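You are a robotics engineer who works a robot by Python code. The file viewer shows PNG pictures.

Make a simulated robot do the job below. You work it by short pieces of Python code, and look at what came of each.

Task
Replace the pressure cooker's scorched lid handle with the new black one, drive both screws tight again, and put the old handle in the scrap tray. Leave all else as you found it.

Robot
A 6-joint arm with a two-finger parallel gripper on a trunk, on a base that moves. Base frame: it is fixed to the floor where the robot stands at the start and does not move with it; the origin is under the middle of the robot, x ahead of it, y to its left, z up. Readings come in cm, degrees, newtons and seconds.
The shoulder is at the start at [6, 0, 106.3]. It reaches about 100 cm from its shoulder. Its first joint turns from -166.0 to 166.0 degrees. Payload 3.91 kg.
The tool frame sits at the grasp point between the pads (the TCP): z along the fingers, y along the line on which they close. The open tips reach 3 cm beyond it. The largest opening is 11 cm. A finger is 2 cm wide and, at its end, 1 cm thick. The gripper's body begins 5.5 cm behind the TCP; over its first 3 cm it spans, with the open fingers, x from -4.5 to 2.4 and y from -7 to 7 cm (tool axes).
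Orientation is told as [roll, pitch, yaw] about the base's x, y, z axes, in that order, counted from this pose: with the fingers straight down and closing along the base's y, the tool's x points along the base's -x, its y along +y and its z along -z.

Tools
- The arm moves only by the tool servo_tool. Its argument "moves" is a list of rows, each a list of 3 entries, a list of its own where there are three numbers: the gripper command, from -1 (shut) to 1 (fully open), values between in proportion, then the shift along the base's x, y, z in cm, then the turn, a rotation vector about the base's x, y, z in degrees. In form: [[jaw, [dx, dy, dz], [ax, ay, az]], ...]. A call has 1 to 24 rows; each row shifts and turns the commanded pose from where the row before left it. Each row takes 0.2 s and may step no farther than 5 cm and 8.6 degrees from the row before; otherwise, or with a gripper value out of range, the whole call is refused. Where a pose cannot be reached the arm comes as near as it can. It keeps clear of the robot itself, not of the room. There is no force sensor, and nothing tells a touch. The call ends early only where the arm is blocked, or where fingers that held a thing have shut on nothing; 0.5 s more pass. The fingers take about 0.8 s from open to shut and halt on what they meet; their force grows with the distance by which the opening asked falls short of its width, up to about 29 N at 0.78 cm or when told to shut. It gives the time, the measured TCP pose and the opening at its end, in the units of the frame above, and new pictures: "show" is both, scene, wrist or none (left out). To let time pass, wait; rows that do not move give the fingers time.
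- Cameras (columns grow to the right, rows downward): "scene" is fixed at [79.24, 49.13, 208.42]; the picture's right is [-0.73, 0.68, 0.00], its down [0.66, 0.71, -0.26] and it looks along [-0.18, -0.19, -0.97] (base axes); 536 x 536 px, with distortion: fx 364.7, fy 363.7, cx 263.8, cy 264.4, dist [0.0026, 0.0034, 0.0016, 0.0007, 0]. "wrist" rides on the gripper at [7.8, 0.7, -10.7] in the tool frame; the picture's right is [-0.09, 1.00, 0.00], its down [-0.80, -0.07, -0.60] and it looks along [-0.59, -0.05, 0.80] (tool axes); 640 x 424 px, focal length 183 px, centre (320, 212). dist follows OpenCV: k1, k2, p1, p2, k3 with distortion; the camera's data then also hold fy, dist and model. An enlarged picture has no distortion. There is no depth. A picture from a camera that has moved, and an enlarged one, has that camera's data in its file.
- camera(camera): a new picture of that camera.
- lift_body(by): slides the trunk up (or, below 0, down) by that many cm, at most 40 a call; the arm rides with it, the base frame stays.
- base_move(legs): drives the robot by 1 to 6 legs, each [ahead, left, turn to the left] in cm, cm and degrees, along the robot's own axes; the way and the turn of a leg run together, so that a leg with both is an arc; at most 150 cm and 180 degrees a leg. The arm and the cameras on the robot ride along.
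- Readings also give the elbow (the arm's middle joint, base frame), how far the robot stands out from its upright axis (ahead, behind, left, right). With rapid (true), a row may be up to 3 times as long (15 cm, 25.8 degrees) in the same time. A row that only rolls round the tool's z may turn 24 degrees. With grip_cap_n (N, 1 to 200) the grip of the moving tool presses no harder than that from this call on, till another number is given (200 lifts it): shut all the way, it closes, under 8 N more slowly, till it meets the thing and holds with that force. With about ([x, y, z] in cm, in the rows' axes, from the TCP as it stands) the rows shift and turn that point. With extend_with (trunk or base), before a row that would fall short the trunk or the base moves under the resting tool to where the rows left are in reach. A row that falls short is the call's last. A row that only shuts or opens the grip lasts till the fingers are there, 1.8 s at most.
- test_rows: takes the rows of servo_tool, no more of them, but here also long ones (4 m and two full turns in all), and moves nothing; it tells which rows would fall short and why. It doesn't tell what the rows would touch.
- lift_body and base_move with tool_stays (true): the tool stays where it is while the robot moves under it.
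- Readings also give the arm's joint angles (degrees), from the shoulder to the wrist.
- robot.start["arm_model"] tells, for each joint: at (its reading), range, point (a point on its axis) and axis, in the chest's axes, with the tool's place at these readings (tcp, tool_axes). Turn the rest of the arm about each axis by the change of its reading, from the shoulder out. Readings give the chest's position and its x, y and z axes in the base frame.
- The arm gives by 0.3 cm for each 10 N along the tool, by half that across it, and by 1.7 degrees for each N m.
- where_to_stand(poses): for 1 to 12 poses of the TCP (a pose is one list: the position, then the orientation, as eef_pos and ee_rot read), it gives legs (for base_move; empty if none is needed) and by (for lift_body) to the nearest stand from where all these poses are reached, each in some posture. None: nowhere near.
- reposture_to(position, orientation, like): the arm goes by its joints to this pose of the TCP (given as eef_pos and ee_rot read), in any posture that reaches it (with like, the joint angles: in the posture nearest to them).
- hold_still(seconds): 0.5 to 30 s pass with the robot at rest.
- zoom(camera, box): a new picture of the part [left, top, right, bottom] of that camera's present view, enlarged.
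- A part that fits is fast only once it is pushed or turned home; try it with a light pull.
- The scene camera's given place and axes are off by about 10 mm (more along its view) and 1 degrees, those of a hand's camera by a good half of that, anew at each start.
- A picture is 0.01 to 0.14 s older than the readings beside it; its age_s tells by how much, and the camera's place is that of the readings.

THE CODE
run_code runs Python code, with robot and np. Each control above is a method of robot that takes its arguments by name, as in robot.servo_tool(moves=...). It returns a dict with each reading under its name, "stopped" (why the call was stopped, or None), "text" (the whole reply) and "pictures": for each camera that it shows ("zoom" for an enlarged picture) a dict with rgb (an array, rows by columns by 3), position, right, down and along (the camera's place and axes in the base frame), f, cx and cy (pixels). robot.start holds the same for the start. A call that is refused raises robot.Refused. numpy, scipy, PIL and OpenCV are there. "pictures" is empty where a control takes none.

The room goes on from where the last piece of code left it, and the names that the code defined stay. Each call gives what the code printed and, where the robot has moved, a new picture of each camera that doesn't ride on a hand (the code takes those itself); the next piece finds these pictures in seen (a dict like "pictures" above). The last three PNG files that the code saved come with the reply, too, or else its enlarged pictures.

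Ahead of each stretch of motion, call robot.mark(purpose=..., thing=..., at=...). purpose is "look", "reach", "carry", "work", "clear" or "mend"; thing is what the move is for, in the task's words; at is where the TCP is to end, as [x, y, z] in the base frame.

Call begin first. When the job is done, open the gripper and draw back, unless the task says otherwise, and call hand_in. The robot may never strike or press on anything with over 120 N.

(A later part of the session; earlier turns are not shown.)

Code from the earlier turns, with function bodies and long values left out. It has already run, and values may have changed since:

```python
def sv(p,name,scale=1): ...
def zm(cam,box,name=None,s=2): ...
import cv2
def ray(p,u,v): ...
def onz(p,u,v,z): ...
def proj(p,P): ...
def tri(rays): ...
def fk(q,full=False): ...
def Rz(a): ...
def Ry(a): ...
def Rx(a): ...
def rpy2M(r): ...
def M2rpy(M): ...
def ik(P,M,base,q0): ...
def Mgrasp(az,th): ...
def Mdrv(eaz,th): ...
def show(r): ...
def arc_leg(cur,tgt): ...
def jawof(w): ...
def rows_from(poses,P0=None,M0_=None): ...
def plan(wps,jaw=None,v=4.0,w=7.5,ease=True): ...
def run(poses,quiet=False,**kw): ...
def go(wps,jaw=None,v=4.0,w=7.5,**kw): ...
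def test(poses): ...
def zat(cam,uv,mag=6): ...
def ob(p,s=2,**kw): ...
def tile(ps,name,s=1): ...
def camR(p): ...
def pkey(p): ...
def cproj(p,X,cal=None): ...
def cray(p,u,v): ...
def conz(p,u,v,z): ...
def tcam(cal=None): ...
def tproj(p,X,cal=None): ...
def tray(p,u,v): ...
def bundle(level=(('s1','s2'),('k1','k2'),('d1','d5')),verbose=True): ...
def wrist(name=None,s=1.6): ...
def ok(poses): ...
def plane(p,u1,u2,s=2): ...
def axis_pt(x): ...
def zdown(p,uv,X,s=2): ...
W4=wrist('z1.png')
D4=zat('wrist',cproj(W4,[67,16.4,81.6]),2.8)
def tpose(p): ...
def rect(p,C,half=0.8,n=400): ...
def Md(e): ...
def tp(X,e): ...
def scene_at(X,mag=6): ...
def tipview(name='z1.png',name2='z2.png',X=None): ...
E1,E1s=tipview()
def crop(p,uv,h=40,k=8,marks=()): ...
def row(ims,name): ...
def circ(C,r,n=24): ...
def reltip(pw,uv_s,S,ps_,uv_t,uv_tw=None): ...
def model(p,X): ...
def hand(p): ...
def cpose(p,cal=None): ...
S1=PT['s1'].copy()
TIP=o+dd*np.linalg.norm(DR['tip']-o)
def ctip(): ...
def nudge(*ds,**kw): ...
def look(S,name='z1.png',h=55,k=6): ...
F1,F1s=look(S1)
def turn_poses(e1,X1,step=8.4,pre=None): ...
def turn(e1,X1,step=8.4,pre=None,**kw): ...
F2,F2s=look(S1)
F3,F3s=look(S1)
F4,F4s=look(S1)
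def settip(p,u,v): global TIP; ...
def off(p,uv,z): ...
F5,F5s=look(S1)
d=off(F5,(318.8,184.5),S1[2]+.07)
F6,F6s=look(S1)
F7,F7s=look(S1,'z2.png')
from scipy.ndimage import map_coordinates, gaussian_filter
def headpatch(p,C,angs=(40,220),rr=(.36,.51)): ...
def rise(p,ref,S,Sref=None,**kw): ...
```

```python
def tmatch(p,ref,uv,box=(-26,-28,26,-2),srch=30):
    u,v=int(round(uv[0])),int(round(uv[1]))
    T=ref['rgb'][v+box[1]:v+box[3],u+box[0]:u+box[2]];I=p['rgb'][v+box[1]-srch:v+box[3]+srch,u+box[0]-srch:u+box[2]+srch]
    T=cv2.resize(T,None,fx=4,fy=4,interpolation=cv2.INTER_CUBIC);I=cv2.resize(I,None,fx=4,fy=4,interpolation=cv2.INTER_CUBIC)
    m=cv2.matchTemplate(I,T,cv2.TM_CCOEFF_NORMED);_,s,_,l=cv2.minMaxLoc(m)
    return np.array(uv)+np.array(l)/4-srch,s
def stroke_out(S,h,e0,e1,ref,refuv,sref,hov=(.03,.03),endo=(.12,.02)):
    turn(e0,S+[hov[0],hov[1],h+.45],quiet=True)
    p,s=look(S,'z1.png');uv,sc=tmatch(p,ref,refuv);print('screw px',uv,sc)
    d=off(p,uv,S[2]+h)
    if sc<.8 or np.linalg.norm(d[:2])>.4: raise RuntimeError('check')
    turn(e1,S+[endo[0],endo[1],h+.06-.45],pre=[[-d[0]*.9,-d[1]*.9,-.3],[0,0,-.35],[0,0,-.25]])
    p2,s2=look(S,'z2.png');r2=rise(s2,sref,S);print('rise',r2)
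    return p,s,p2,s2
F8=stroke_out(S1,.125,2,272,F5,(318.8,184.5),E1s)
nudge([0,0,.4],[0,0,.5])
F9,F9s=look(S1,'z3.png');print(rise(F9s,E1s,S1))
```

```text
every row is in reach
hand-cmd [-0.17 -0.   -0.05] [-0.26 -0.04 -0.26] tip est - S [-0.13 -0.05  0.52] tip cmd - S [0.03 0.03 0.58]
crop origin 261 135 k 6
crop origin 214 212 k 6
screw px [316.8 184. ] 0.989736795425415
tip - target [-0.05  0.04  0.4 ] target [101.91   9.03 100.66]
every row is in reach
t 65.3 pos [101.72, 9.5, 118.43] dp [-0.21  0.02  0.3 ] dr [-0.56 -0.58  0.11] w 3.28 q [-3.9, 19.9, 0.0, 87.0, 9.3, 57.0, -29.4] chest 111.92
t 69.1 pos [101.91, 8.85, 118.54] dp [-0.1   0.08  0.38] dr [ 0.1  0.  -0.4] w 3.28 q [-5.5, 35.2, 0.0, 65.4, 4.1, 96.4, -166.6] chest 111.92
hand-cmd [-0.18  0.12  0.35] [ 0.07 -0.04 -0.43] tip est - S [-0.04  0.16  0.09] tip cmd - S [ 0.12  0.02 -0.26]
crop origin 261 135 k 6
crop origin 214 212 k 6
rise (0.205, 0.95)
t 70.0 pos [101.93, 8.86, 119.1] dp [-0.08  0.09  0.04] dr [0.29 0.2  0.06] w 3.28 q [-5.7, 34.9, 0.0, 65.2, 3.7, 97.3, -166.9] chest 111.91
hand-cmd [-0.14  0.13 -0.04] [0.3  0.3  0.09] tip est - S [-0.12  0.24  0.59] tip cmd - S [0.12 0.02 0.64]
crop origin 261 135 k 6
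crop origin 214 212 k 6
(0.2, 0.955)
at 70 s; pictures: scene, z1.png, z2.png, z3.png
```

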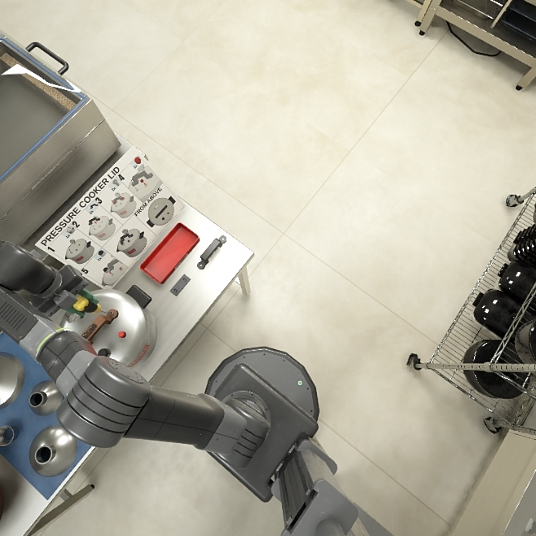

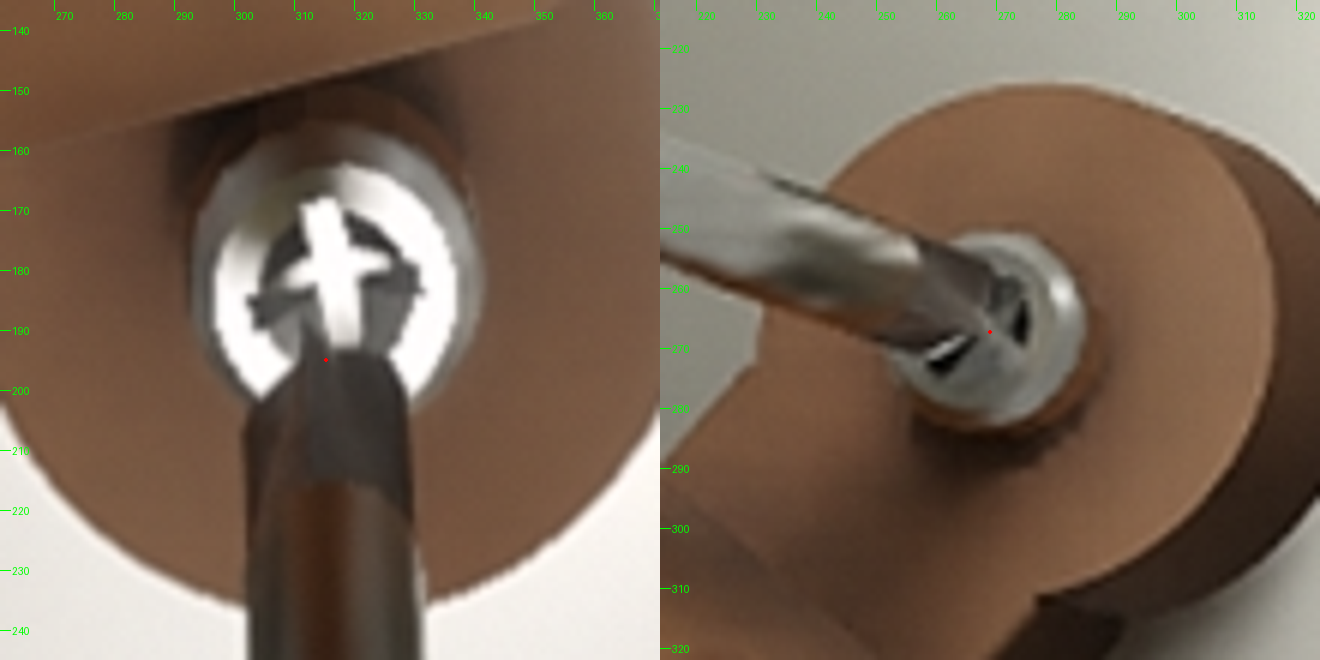

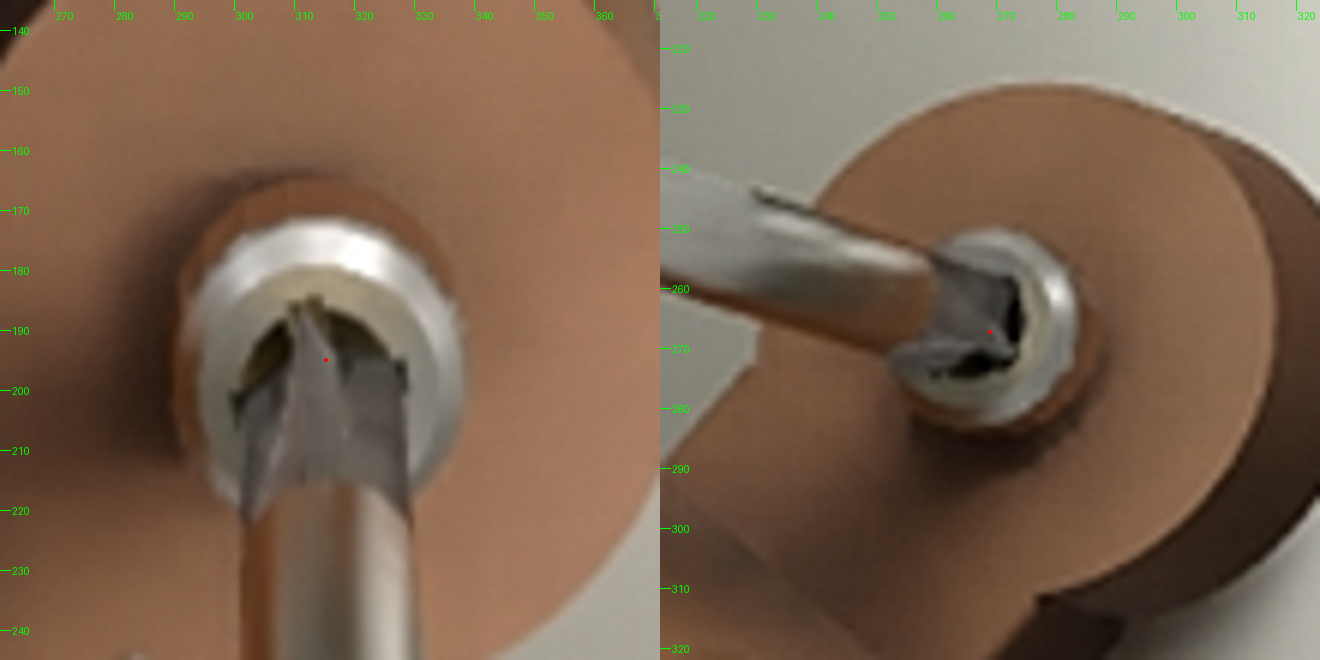

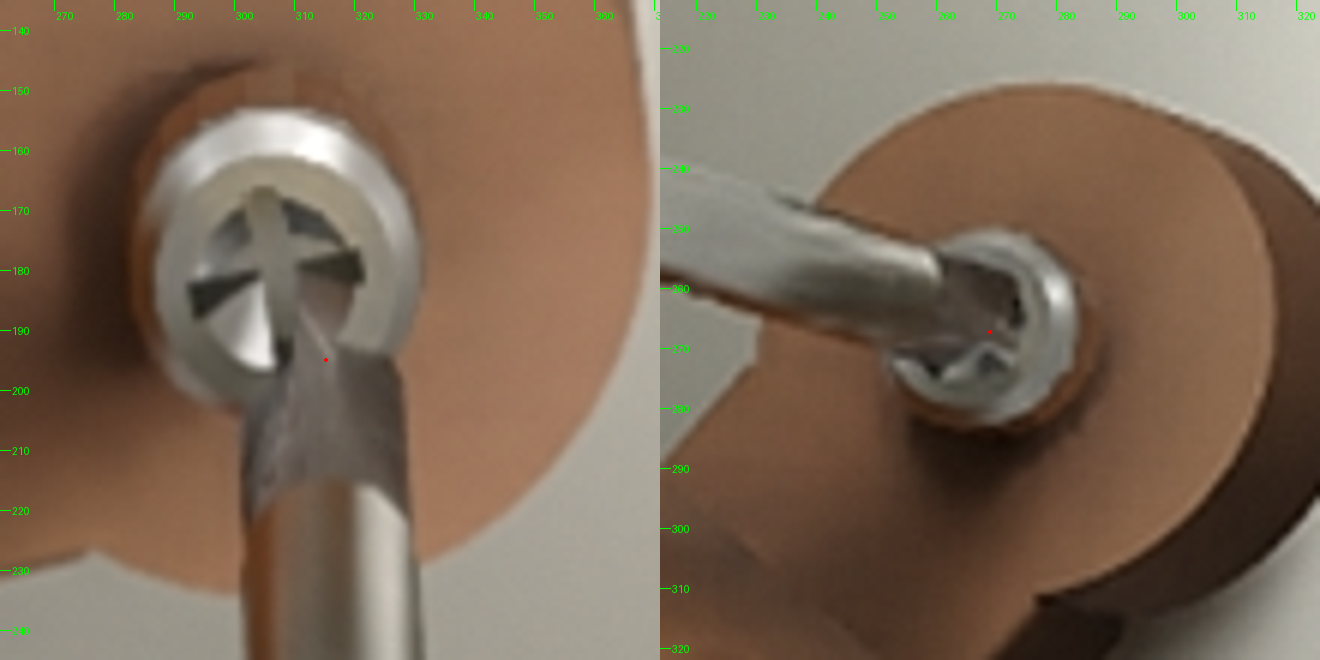

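```python
settip(F9,314.6,194.6)
F10=stroke_out(S1,.2,2,272,F5,(318.8,184.5),E1s,hov=(.06,0),endo=(.2,0))
nudge([0,0,.4],[0,0,.5])
F11,F11s=look(S1,'z3.png');print(rise(F11s,E1s,S1))
```

```text
TIP [ 5.01 -0.12 17.18]
every row is in reach
hand-cmd [-0.11 -0.06 -0.09] [-0.19  0.32 -0.22] tip est - S [-0.15 -0.12  0.56] tip cmd - S [0.06 0.   0.65]
crop origin 261 135 k 6
crop origin 214 212 k 6
screw px [311.55 184.5 ] 0.8542985320091248
tip - target [-0.05 -0.06  0.36] target [101.89   9.06 100.74]
every row is in reach
t 81.9 pos [101.97, 9.4, 118.51] dp [-0.03 -0.11  0.3 ] dr [-0.41  0.04 -0.31] w 3.28 q [-4.4, 20.0, 0.0, 86.8, 8.4, 57.2, -28.2] chest 111.93
t 85.9 pos [101.91, 8.69, 118.65] dp [-0.17 -0.07  0.41] dr [ 0.  -0.  -0.3] w 3.28 q [-5.5, 35.0, 0.0, 65.5, 4.0, 96.4, -166.7] chest 111.92
hand-cmd [-0.18  0.07  0.4 ] [ 0.02  0.05 -0.29] tip est - S [0.01 0.08 0.21] tip cmd - S [ 0.2   0.   -0.19]
crop origin 261 135 k 6
crop origin 214 212 k 6
rise (0.275, 0.949)
t 86.8 pos [101.9, 8.81, 119.17] dp [-0.18  0.05  0.03] dr [ 0.1   0.1  -0.37] w 3.28 q [-5.6, 34.7, 0.0, 65.1, 3.8, 97.1, -166.6] chest 111.91
hand-cmd [-0.21  0.1   0.03] [ 0.05  0.2  -0.31] tip est - S [-0.07  0.12  0.74] tip cmd - S [0.2  0.   0.71]
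crop origin 261 135 k 6
crop origin 214 212 k 6
(0.28, 0.962)
at 87 s; pictures: scene, z1.png, z2.png, z3.png
```

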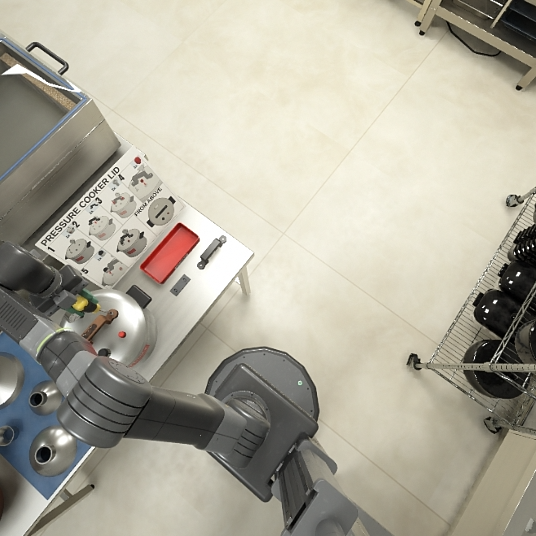

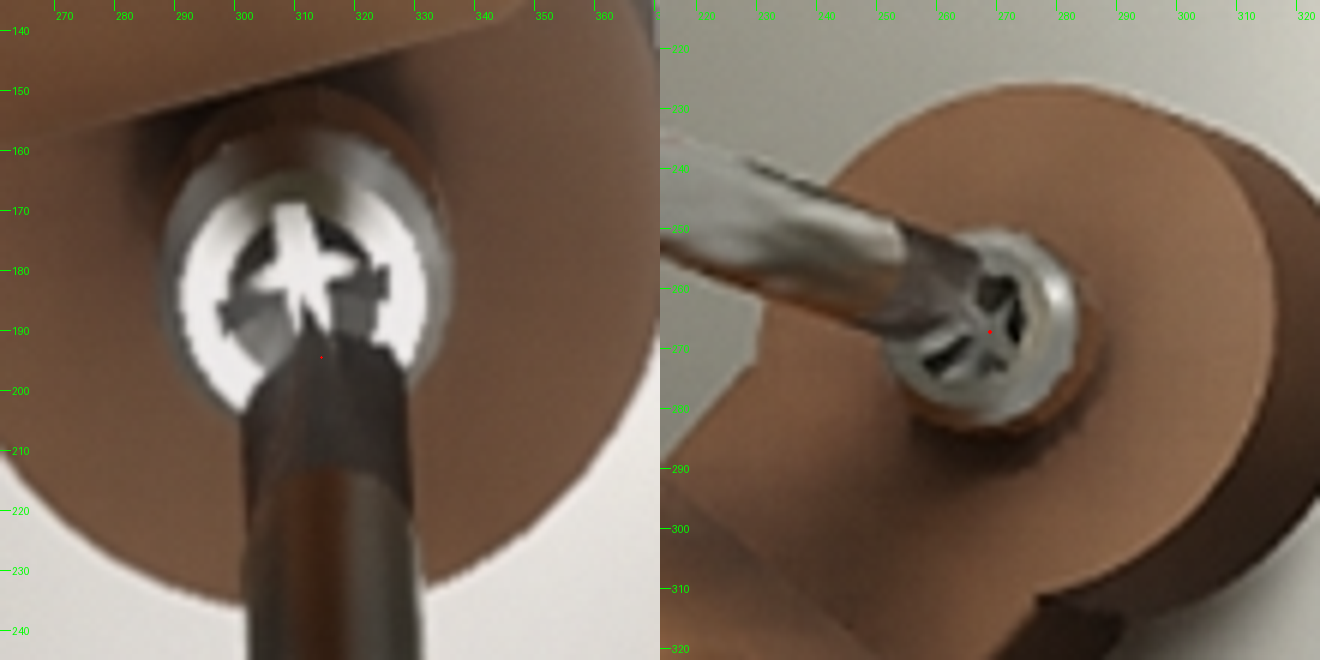

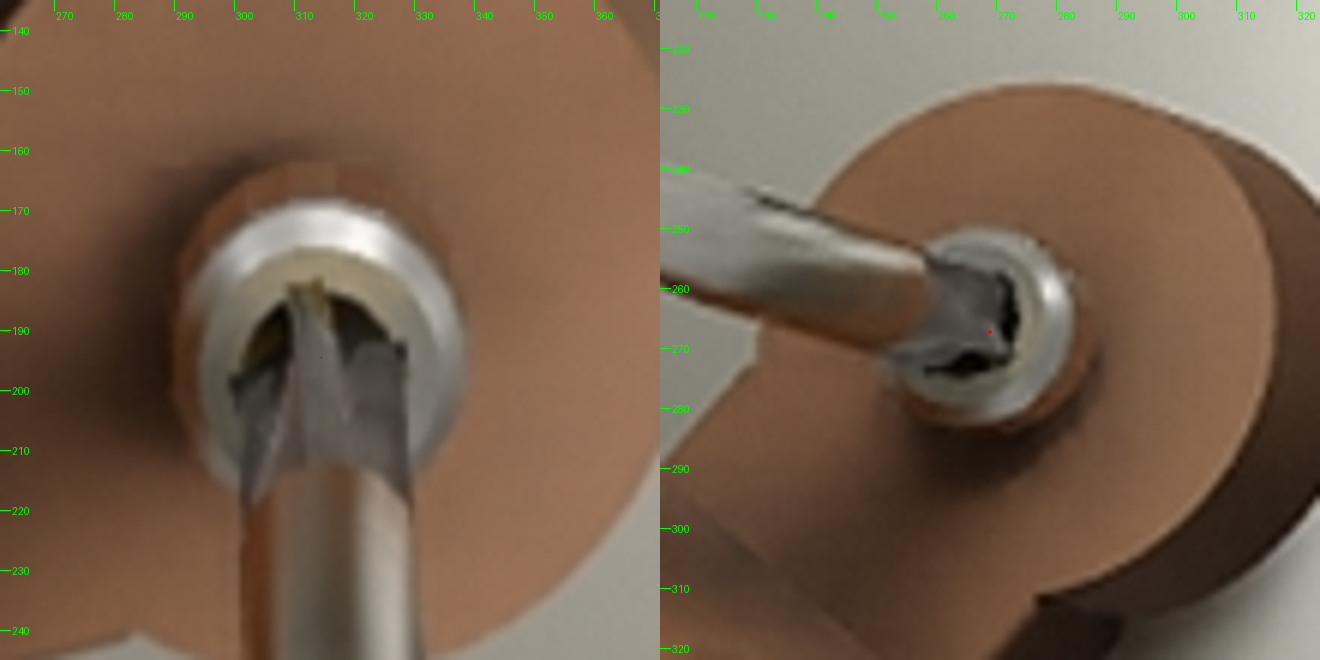

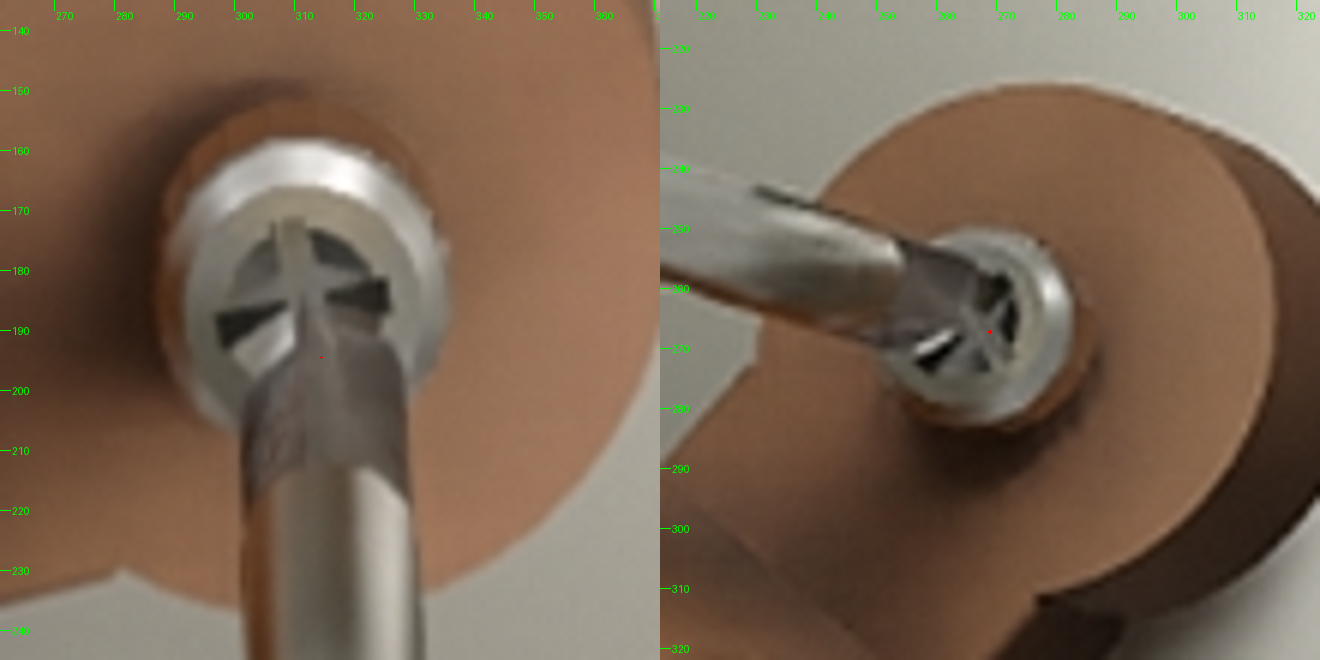

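```python
settip(F11,314.6,191.5)
def gripcheck():
    p=zat('wrist',cproj(W4,[67,16.4,81.6]),2.8)
    sh=np.array([p['cx']-D4['cx'],p['cy']-D4['cy']])
    def ymask(q):
        h=cv2.cvtColor(q['rgb'],cv2.COLOR_RGB2HSV);return ((h[...,0]>18)&(h[...,0]<33)&(h[...,1]>90)&(h[...,2]>50)).astype('f4')
    out=[]
    for box in ((265,30,365,110),(245,230,400,300)):
        T=ymask(D4)[box[1]:box[3],box[0]:box[2]];I=ymask(p)[box[1]-25:box[3]+25,box[0]-25:box[2]+25]
        m=cv2.matchTemplate(cv2.resize(I,None,fx=4,fy=4),cv2.resize(T,None,fx=4,fy=4),cv2.TM_CCOEFF_NORMED);_,s,_,l=cv2.minMaxLoc(m)
        out.append((np.array(l)/4-25-sh,round(s,2)))
    print('collar, butt shift px',out);return p
gripcheck()
F12=stroke_out(S1,.28,2,272,F5,(318.8,184.5),E1s,hov=(.06,0),endo=(.2,.04))
nudge([0,0,.4],[0,0,.5])
F13,F13s=look(S1,'z3.png');print(rise(F13s,E1s,S1))
```

```text
TIP [ 5.07 -0.12 17.19]
collar, butt shift px [(array([-0.7 , -2.45]), 0.92), (array([-0.2 , -3.95]), 0.98)]
every row is in reach
hand-cmd [-0.14 -0.04 -0.24] [-0.13  0.31  0.01] tip est - S [-0.18 -0.08  0.49] tip cmd - S [0.06 0.   0.73]
crop origin 261 135 k 6
crop origin 214 212 k 6
screw px [316.05 181.25] 0.895024299621582
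tip - target [-0.12  0.04  0.21] target [101.92   9.   100.82]
every row is in reach
t 98.5 pos [101.92, 9.42, 118.7] dp [-0.14 -0.02  0.39] dr [-0.47 -0.38 -0.12] w 3.28 q [-4.1, 20.0, 0.0, 86.6, 8.9, 57.4, -28.8] chest 112.22
t 102.5 pos [102.06, 8.77, 118.64] dp [-0.02 -0.09  0.3 ] dr [ 0.1   0.1  -0.27] w 3.28 q [-5.6, 35.1, 0.0, 65.3, 4.0, 96.8, -166.7] chest 112.03
hand-cmd [-0.13 -0.    0.34] [ 0.2   0.11 -0.29] tip est - S [0.04 0.1  0.23] tip cmd - S [ 0.2   0.04 -0.11]
crop origin 261 135 k 6
crop origin 214 212 k 6
rise (0.35, 0.931)
t 103.3 pos [101.88, 8.79, 119.02] dp [-0.2  -0.07 -0.22] dr [ 0.19  0.2  -0.24] w 3.28 q [-5.5, 34.7, 0.0, 65.2, 3.8, 97.2, -166.8] chest 112.06
hand-cmd [-0.27  0.01 -0.16] [ 0.27  0.22 -0.26] tip est - S [-0.14  0.13  0.64] tip cmd - S [0.2  0.04 0.79]
crop origin 261 135 k 6
crop origin 214 212 k 6
(0.335, 0.884)
at 103 s; pictures: scene, z1.png, z2.png, z3.png
```

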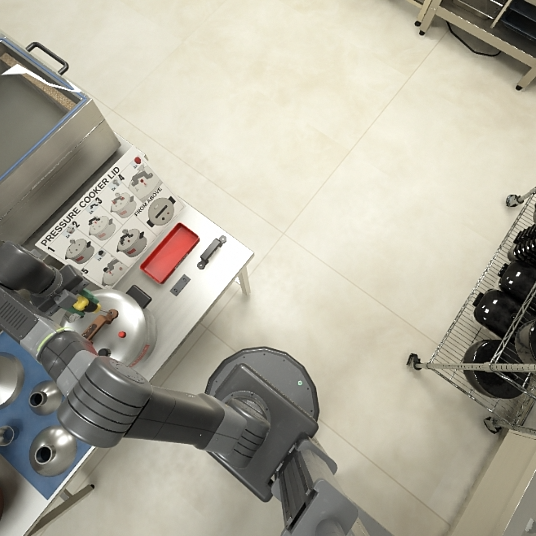

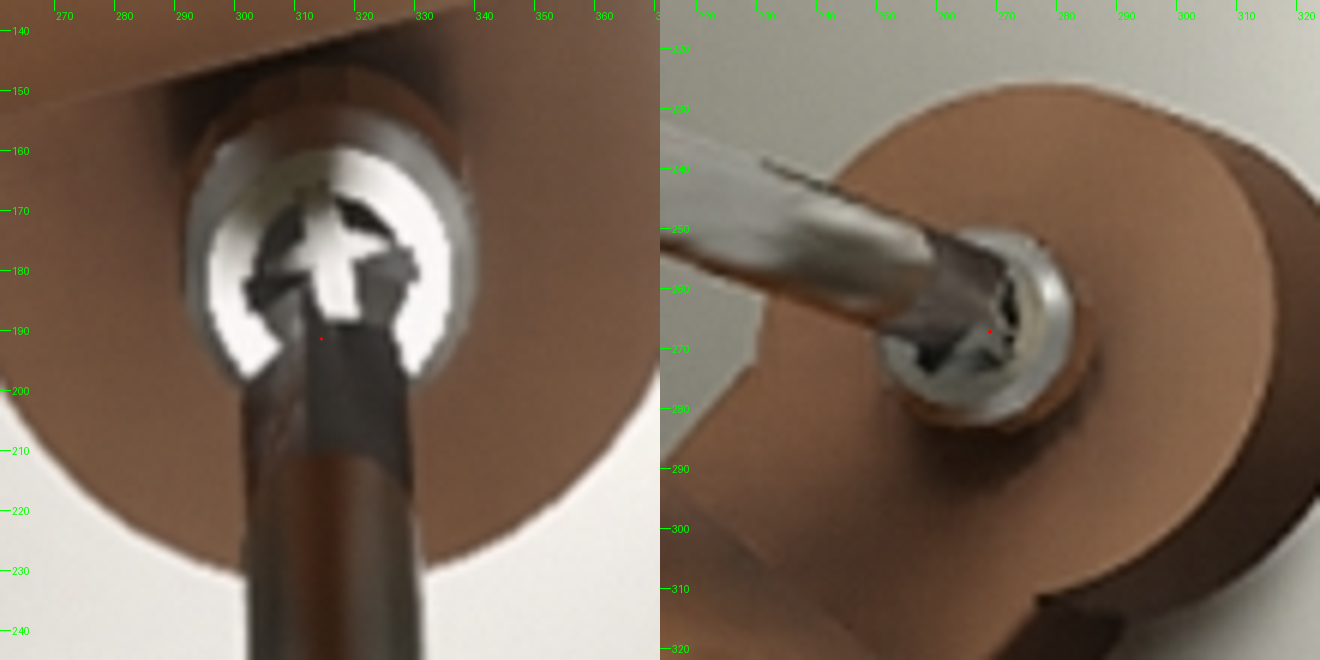

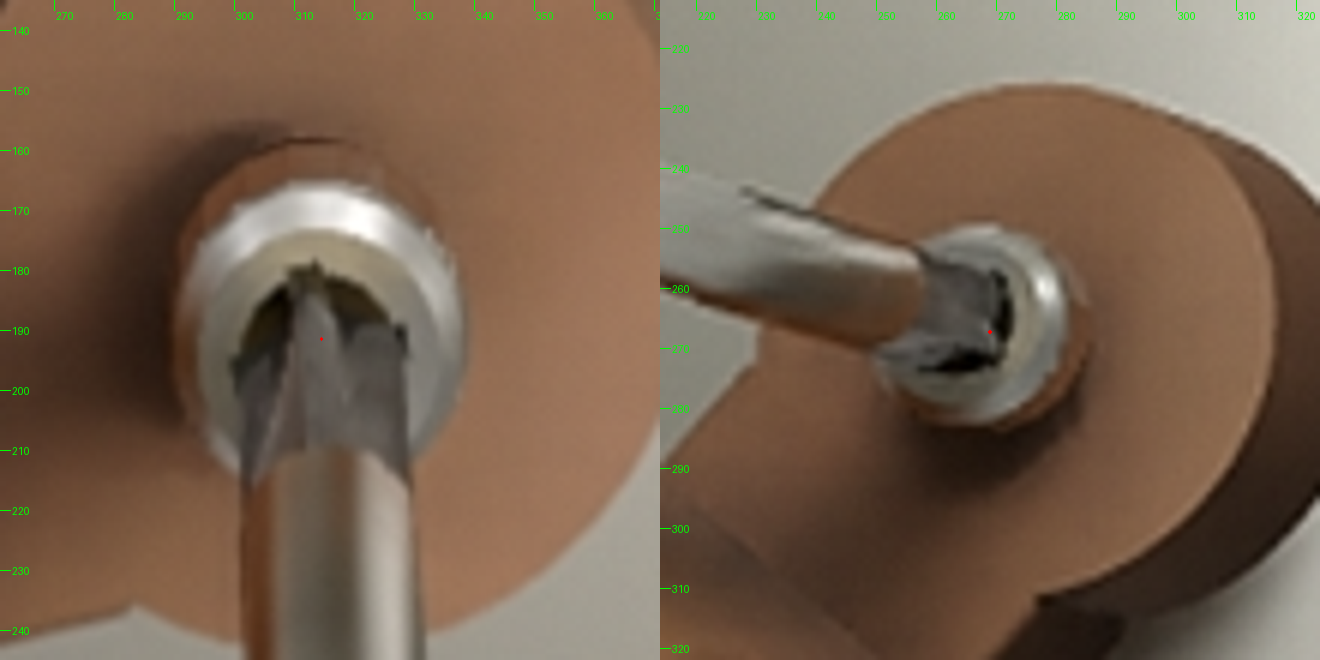

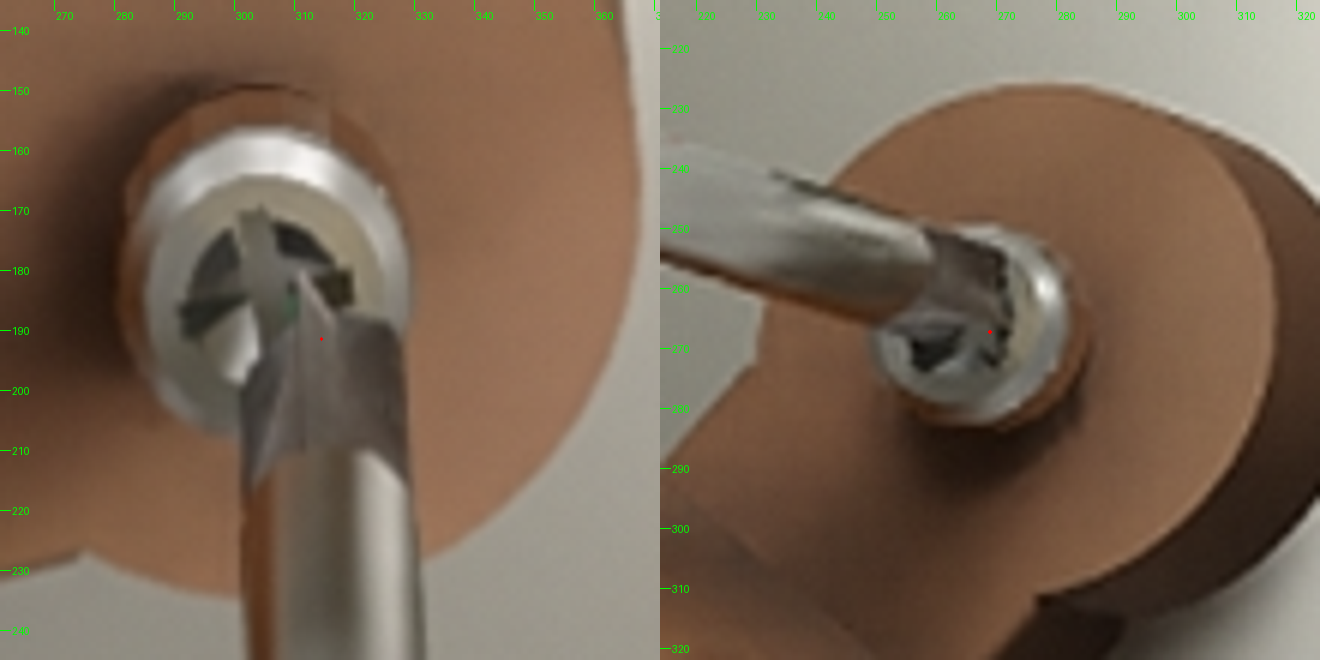

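```python
settip(F13,314.6,187.8)
def stroke_out(S,h,e0,e1,ref,refuv,sref,hov=(.03,.03),endo=(.12,.02)):
    turn(e0,S+[hov[0],hov[1],h+.6],quiet=True)
    p,s=look(S,'z1.png');uv,sc=tmatch(p,ref,refuv);print('screw px',uv,sc)
    d=off(p,uv,S[2]+h)
    if sc<.75 or np.linalg.norm(d[:2])>.4: raise RuntimeError('check')
    turn(e1,S+[endo[0],endo[1],h+.07-.45],pre=[[-d[0]*.9,-d[1]*.9,-.35],[0,0,-.4],[0,0,-.3]])
    p2,s2=look(S,'z2.png');r2=rise(s2,sref,S);print('rise',r2)
    return p,s,p2,s2
F14=stroke_out(S1,.35,2,272,F5,(318.8,184.5),E1s,hov=(.1,0),endo=(.22,.04))
nudge([0,0,.45],[0,0,.55])
F15,F15s=look(S1,'z3.png');print(rise(F15s,E1s,S1))
```

```text
TIP [ 5.13 -0.11 17.2 ]
every row is in reach
hand-cmd [-0.11 -0.01 -0.13] [-0.18  0.19 -0.17] tip est - S [-0.07 -0.06  0.83] tip cmd - S [0.1  0.   0.95]
crop origin 261 135 k 6
crop origin 214 212 k 6
screw px [313.3 178.5] 0.9041914343833923
tip - target [ 0.01 -0.02  0.48] target [101.9    9.08 100.89]
every row is in reach
t 115.0 pos [101.88, 9.53, 118.81] dp [-0.19  0.12  0.4 ] dr [-0.33 -0.39 -0.29] w 3.29 q [-4.1, 20.0, 0.0, 86.4, 9.0, 57.5, -28.7] chest 111.99
t 118.9 pos [102.07, 8.91, 118.81] dp [-0.03 -0.01  0.36] dr [-0.01  0.19 -0.34] w 3.29 q [-5.7, 34.8, 0.0, 65.6, 3.8, 96.5, -166.5] chest 111.99
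hand-cmd [-0.07  0.09  0.34] [-0.06  0.17 -0.33] tip est - S [0.1  0.11 0.31] tip cmd - S [ 0.22  0.04 -0.03]
crop origin 261 135 k 6
crop origin 214 212 k 6
rise (0.425, 0.943)
t 119.8 pos [102.08, 8.81, 119.32] dp [-0.02 -0.11 -0.13] dr [ 0.19  0.39 -0.18] w 3.29 q [-5.7, 34.6, 0.0, 65.0, 3.8, 97.5, -166.5] chest 112.11
hand-cmd [-0.12 -0.06 -0.13] [ 0.09  0.33 -0.22] tip est - S [-0.01  0.    0.84] tip cmd - S [0.22 0.04 0.97]
crop origin 261 135 k 6
crop origin 214 212 k 6
(0.43, 0.96)
at 120 s; pictures: scene, z1.png, z2.png, z3.png
```

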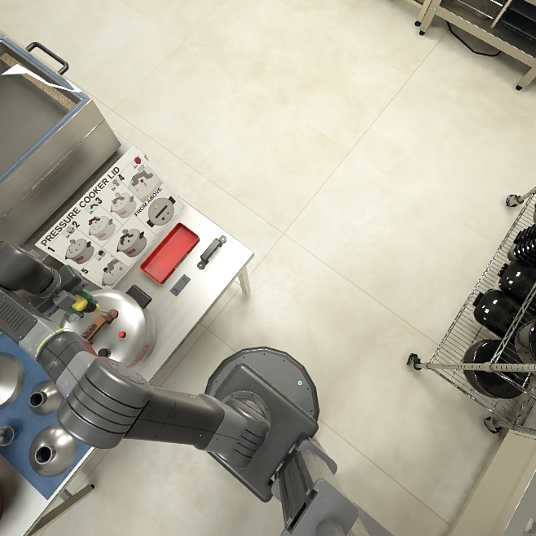

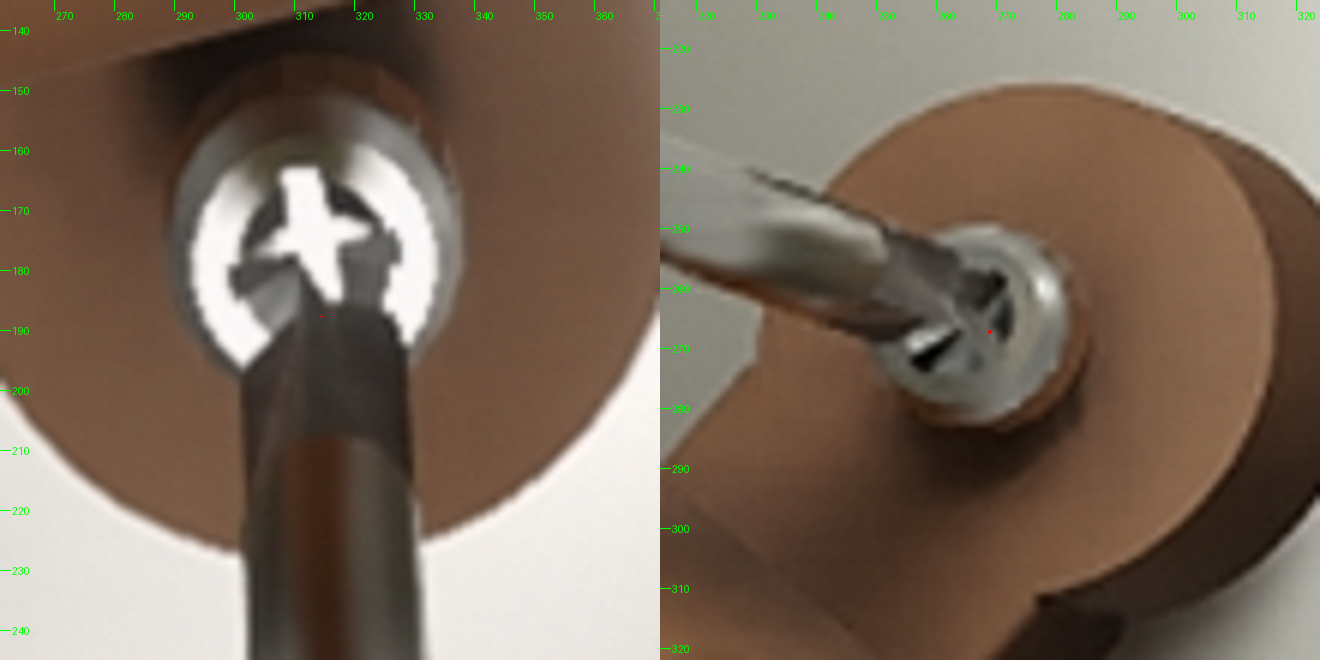

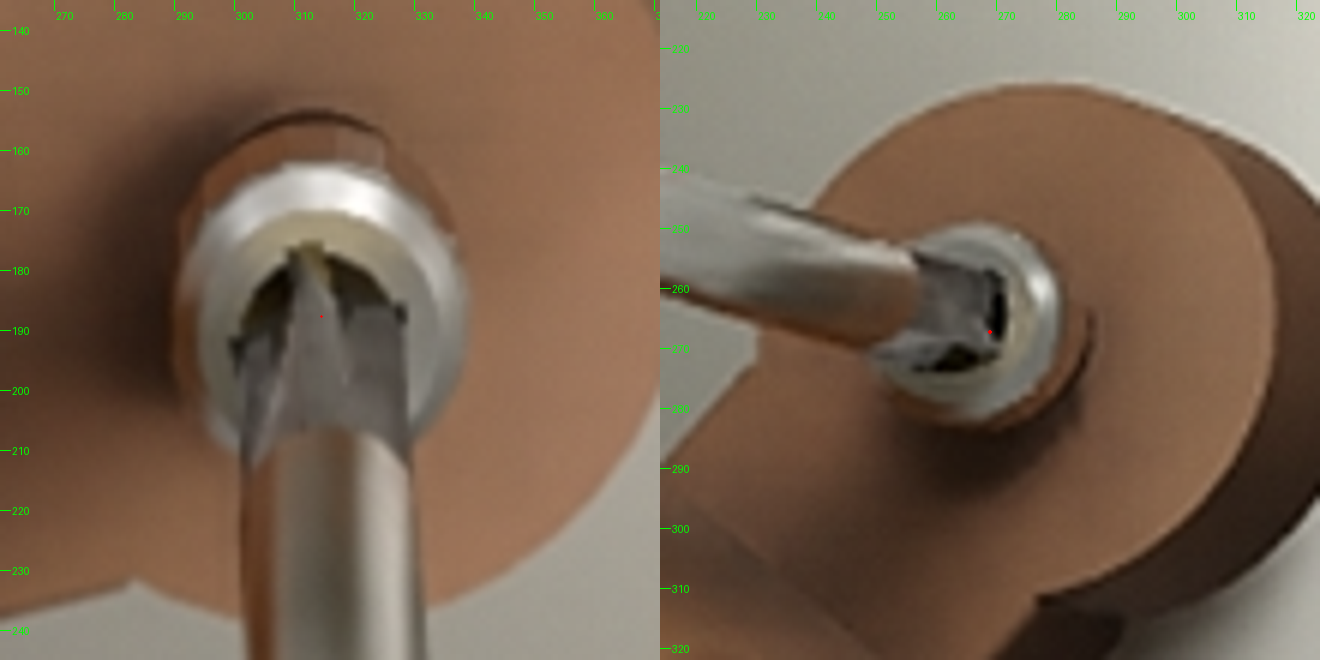

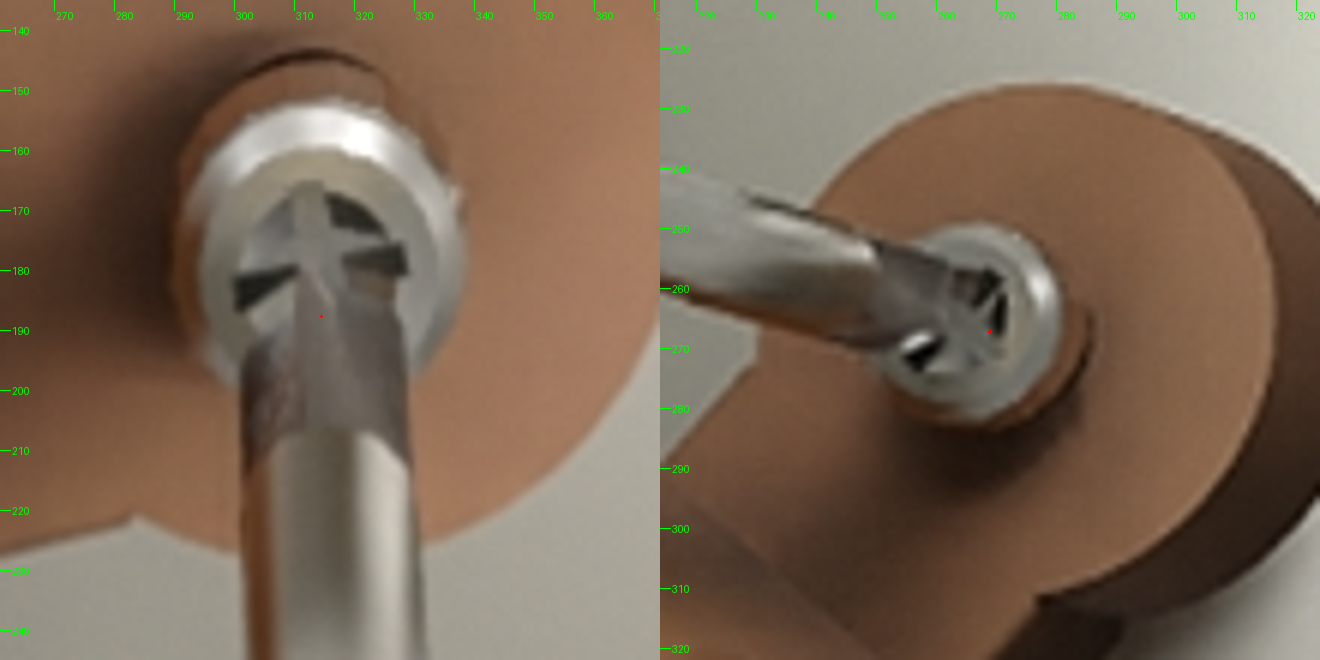

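```python
settip(F15,314.7,184.0)
F16=stroke_out(S1,.43,2,272,F5,(318.8,184.5),E1s,hov=(.1,0),endo=(.22,.06))
nudge([0,0,.45],[0,0,.55])
F17,F17s=look(S1,'z3.png');print(rise(F17s,E1s,S1));gripcheck()
```

```text
TIP [ 5.2 -0.1 17.2]
every row is in reach
hand-cmd [-0.13  0.01 -0.27] [-0.31  0.16 -0.36] tip est - S [-0.08 -0.08  0.76] tip cmd - S [0.1  0.   1.03]
crop origin 261 135 k 6
crop origin 214 212 k 6
screw px [311.8 176.5] 0.8680116534233093
tip - target [-0.02 -0.06  0.33] target [101.92   9.1  100.97]
every row is in reach
t 131.6 pos [101.89, 9.38, 118.89] dp [-0.22 -0.    0.37] dr [-0.39 -0.31 -0.12] w 3.29 q [-4.2, 20.0, 0.0, 86.3, 8.9, 57.6, -28.7] chest 112.04
t 135.7 pos [101.99, 8.91, 118.93] dp [-0.12 -0.09  0.37] dr [ 0.19  0.2  -0.24] w 3.29 q [-5.8, 34.9, 0.0, 65.3, 3.8, 97.0, -166.6] chest 112.04
hand-cmd [-0.15  0.    0.37] [ 0.22  0.17 -0.21] tip est - S [0.01 0.13 0.42] tip cmd - S [0.22 0.06 0.05]
crop origin 261 135 k 6
crop origin 214 212 k 6
rise (0.495, 0.926)
t 136.5 pos [101.94, 8.99, 119.28] dp [-0.17 -0.01 -0.28] dr [ 0.38  0.49 -0.25] w 3.29 q [-5.8, 34.6, 0.0, 65.1, 3.7, 97.6, -166.4] chest 112.09
hand-cmd [-0.22 -0.08 -0.3 ] [ 0.37  0.46 -0.2 ] tip est - S [-0.15  0.09  0.75] tip cmd - S [0.22 0.06 1.05]
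crop origin 261 135 k 6
crop origin 214 212 k 6
(0.385, 0.864)
collar, butt shift px [(array([-0.7 , -5.95]), 0.91), (array([-0.45, -6.45]), 0.99)]
at 137 s; pictures: scene, z1.png, z2.png, z3.png
```

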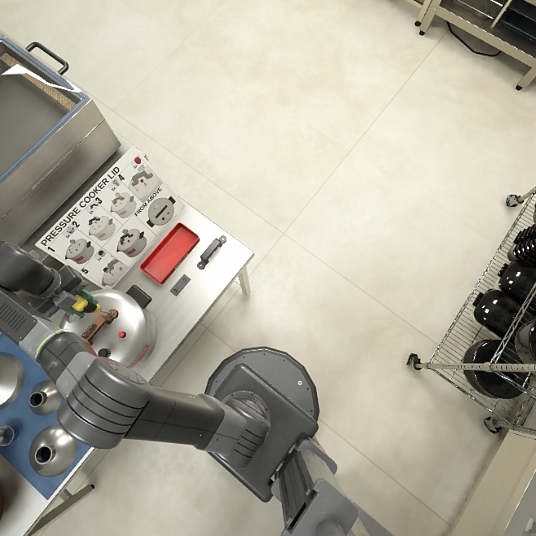

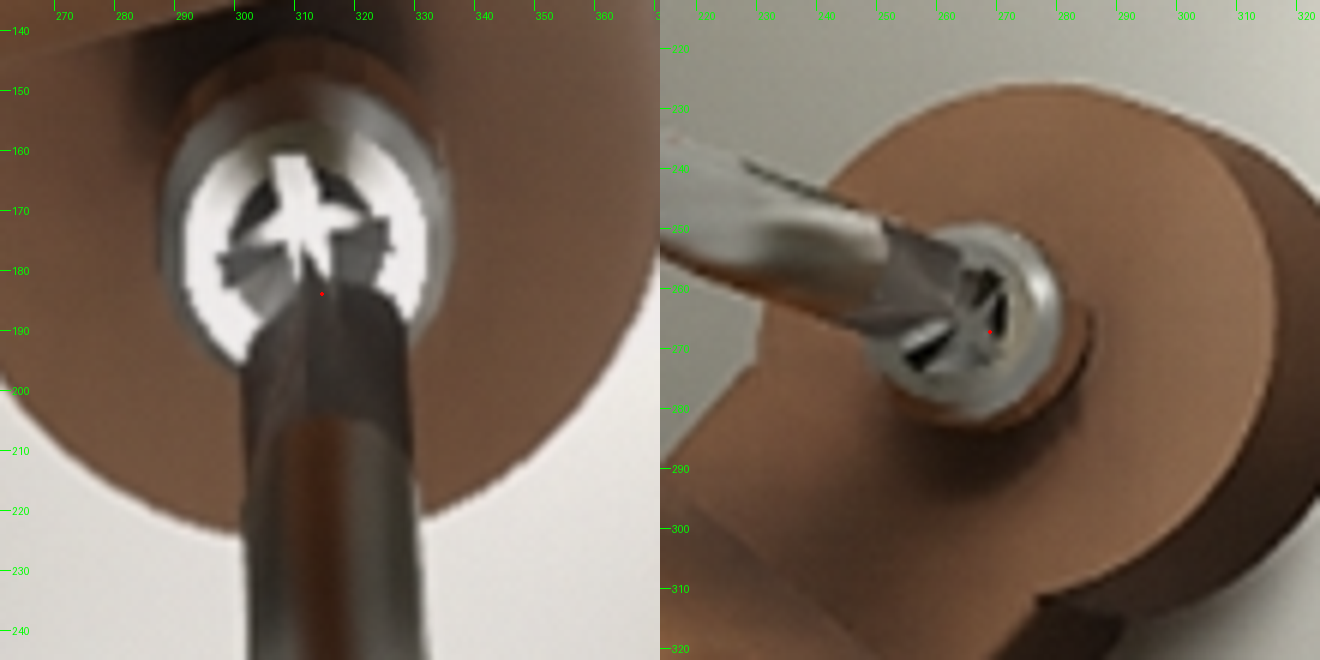

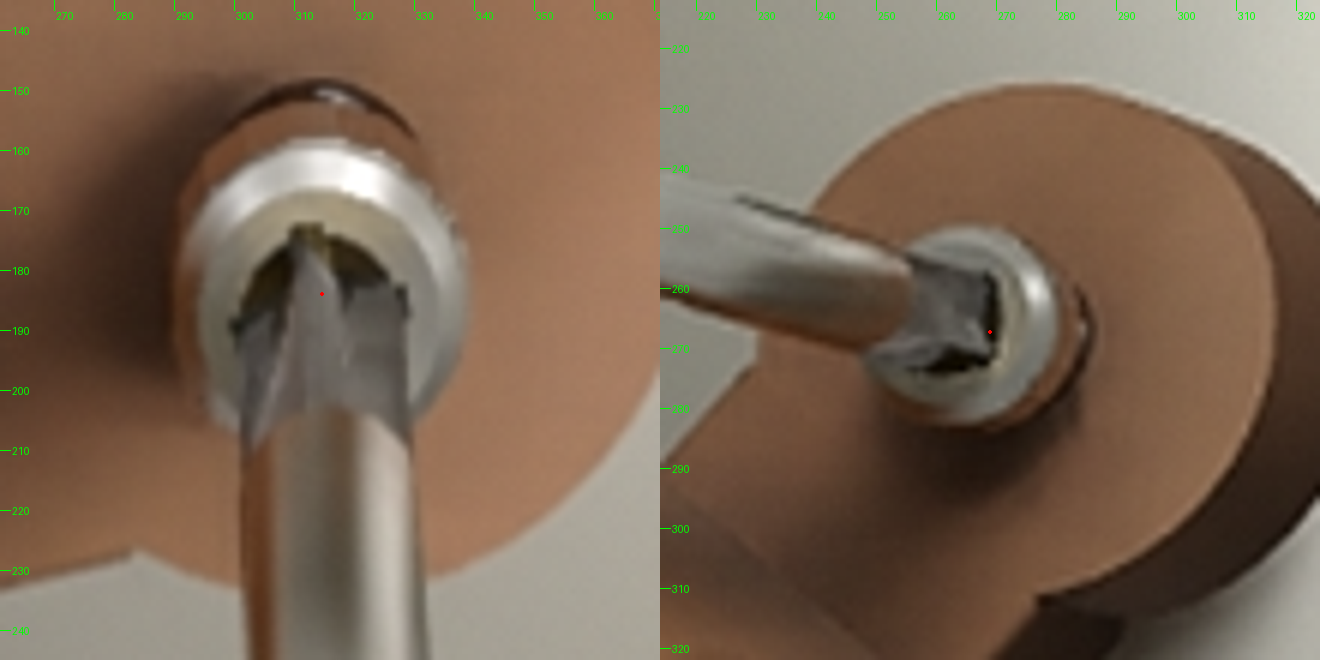

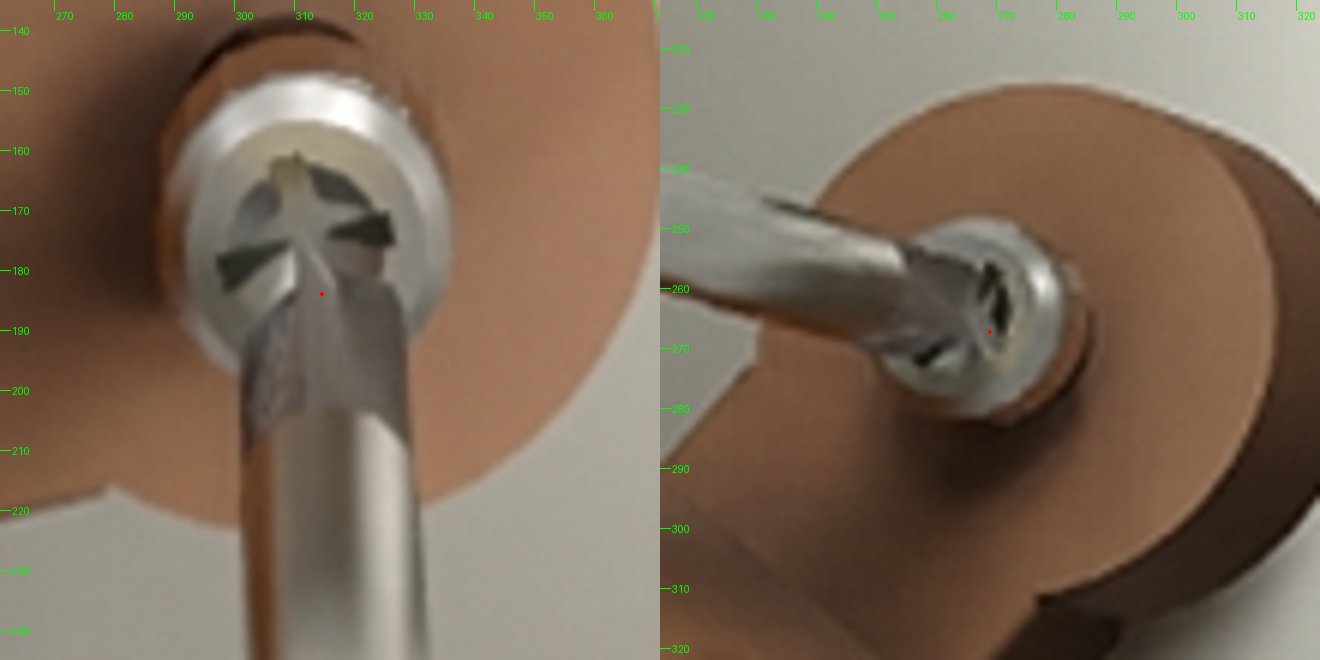

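```python
from scipy.optimize import minimize
def rise2(p,ref,S,z0,Sref=None):
    o,_=cpose(p);hd=(o-S)[:2];hd/=np.linalg.norm(hd);lat=np.array([-hd[1],hd[0],0])
    kw=dict(rr=(.36,.53),angs=(20,230))
    T=headpatch(ref,S if Sref is None else Sref,**kw);T=T-T.mean()
    def f(x):
        Q=headpatch(p,S+[0,0,x[0]]+lat*x[1],**kw);Q=Q-Q.mean();return -(Q*T).sum()/np.sqrt((Q*Q).sum()*(T*T).sum())
    s=minimize(f,[z0,0],method='Nelder-Mead',options=dict(initial_simplex=[[z0,0],[z0+.05,0],[z0,.02]],xatol=1e-3))
    return np.round(s.x,3).tolist(),round(-s.fun,3)
for n,p,z0 in (('1p',F3s,.07),('1',F4s,.07),('2p',F6s,.14),('2',F7s,.14),('3p',F8[3],.2),('3',F9s,.2),('4p',F10[3],.28),('4',F11s,.28),('5p',F12[3],.35),('5',F13s,.35),('6p',F14[3],.43),('6',F15s,.43),('7p',F16[3],.5),('7',F17s,.45)): print(n,rise2(p,E1s,S1,z0))
sv(F17,'z1.png',2)
sh=zm('scene',[108,176,124,192],'z2.png',1.5)
```

```text
1p ([0.08, 0.008], np.float64(0.945))
1 ([0.083, 0.008], np.float64(0.963))
2p ([0.154, 0.009], np.float64(0.943))
2 ([0.158, 0.014], np.float64(0.896))
3p ([0.222, 0.007], np.float64(0.942))
3 ([0.219, 0.005], np.float64(0.952))
4p ([0.298, 0.007], np.float64(0.944))
4 ([0.298, 0.006], np.float64(0.957))
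5p ([0.377, 0.01], np.float64(0.932))
5 ([0.381, 0.017], np.float64(0.888))
6p ([0.446, 0.008], np.float64(0.932))
6 ([0.45, 0.009], np.float64(0.952))
7p ([0.492, -0.013], np.float64(0.931))
7 ([0.442, 0.035], np.float64(0.93))
at 137 s; pictures: z1.png, z2.png
```

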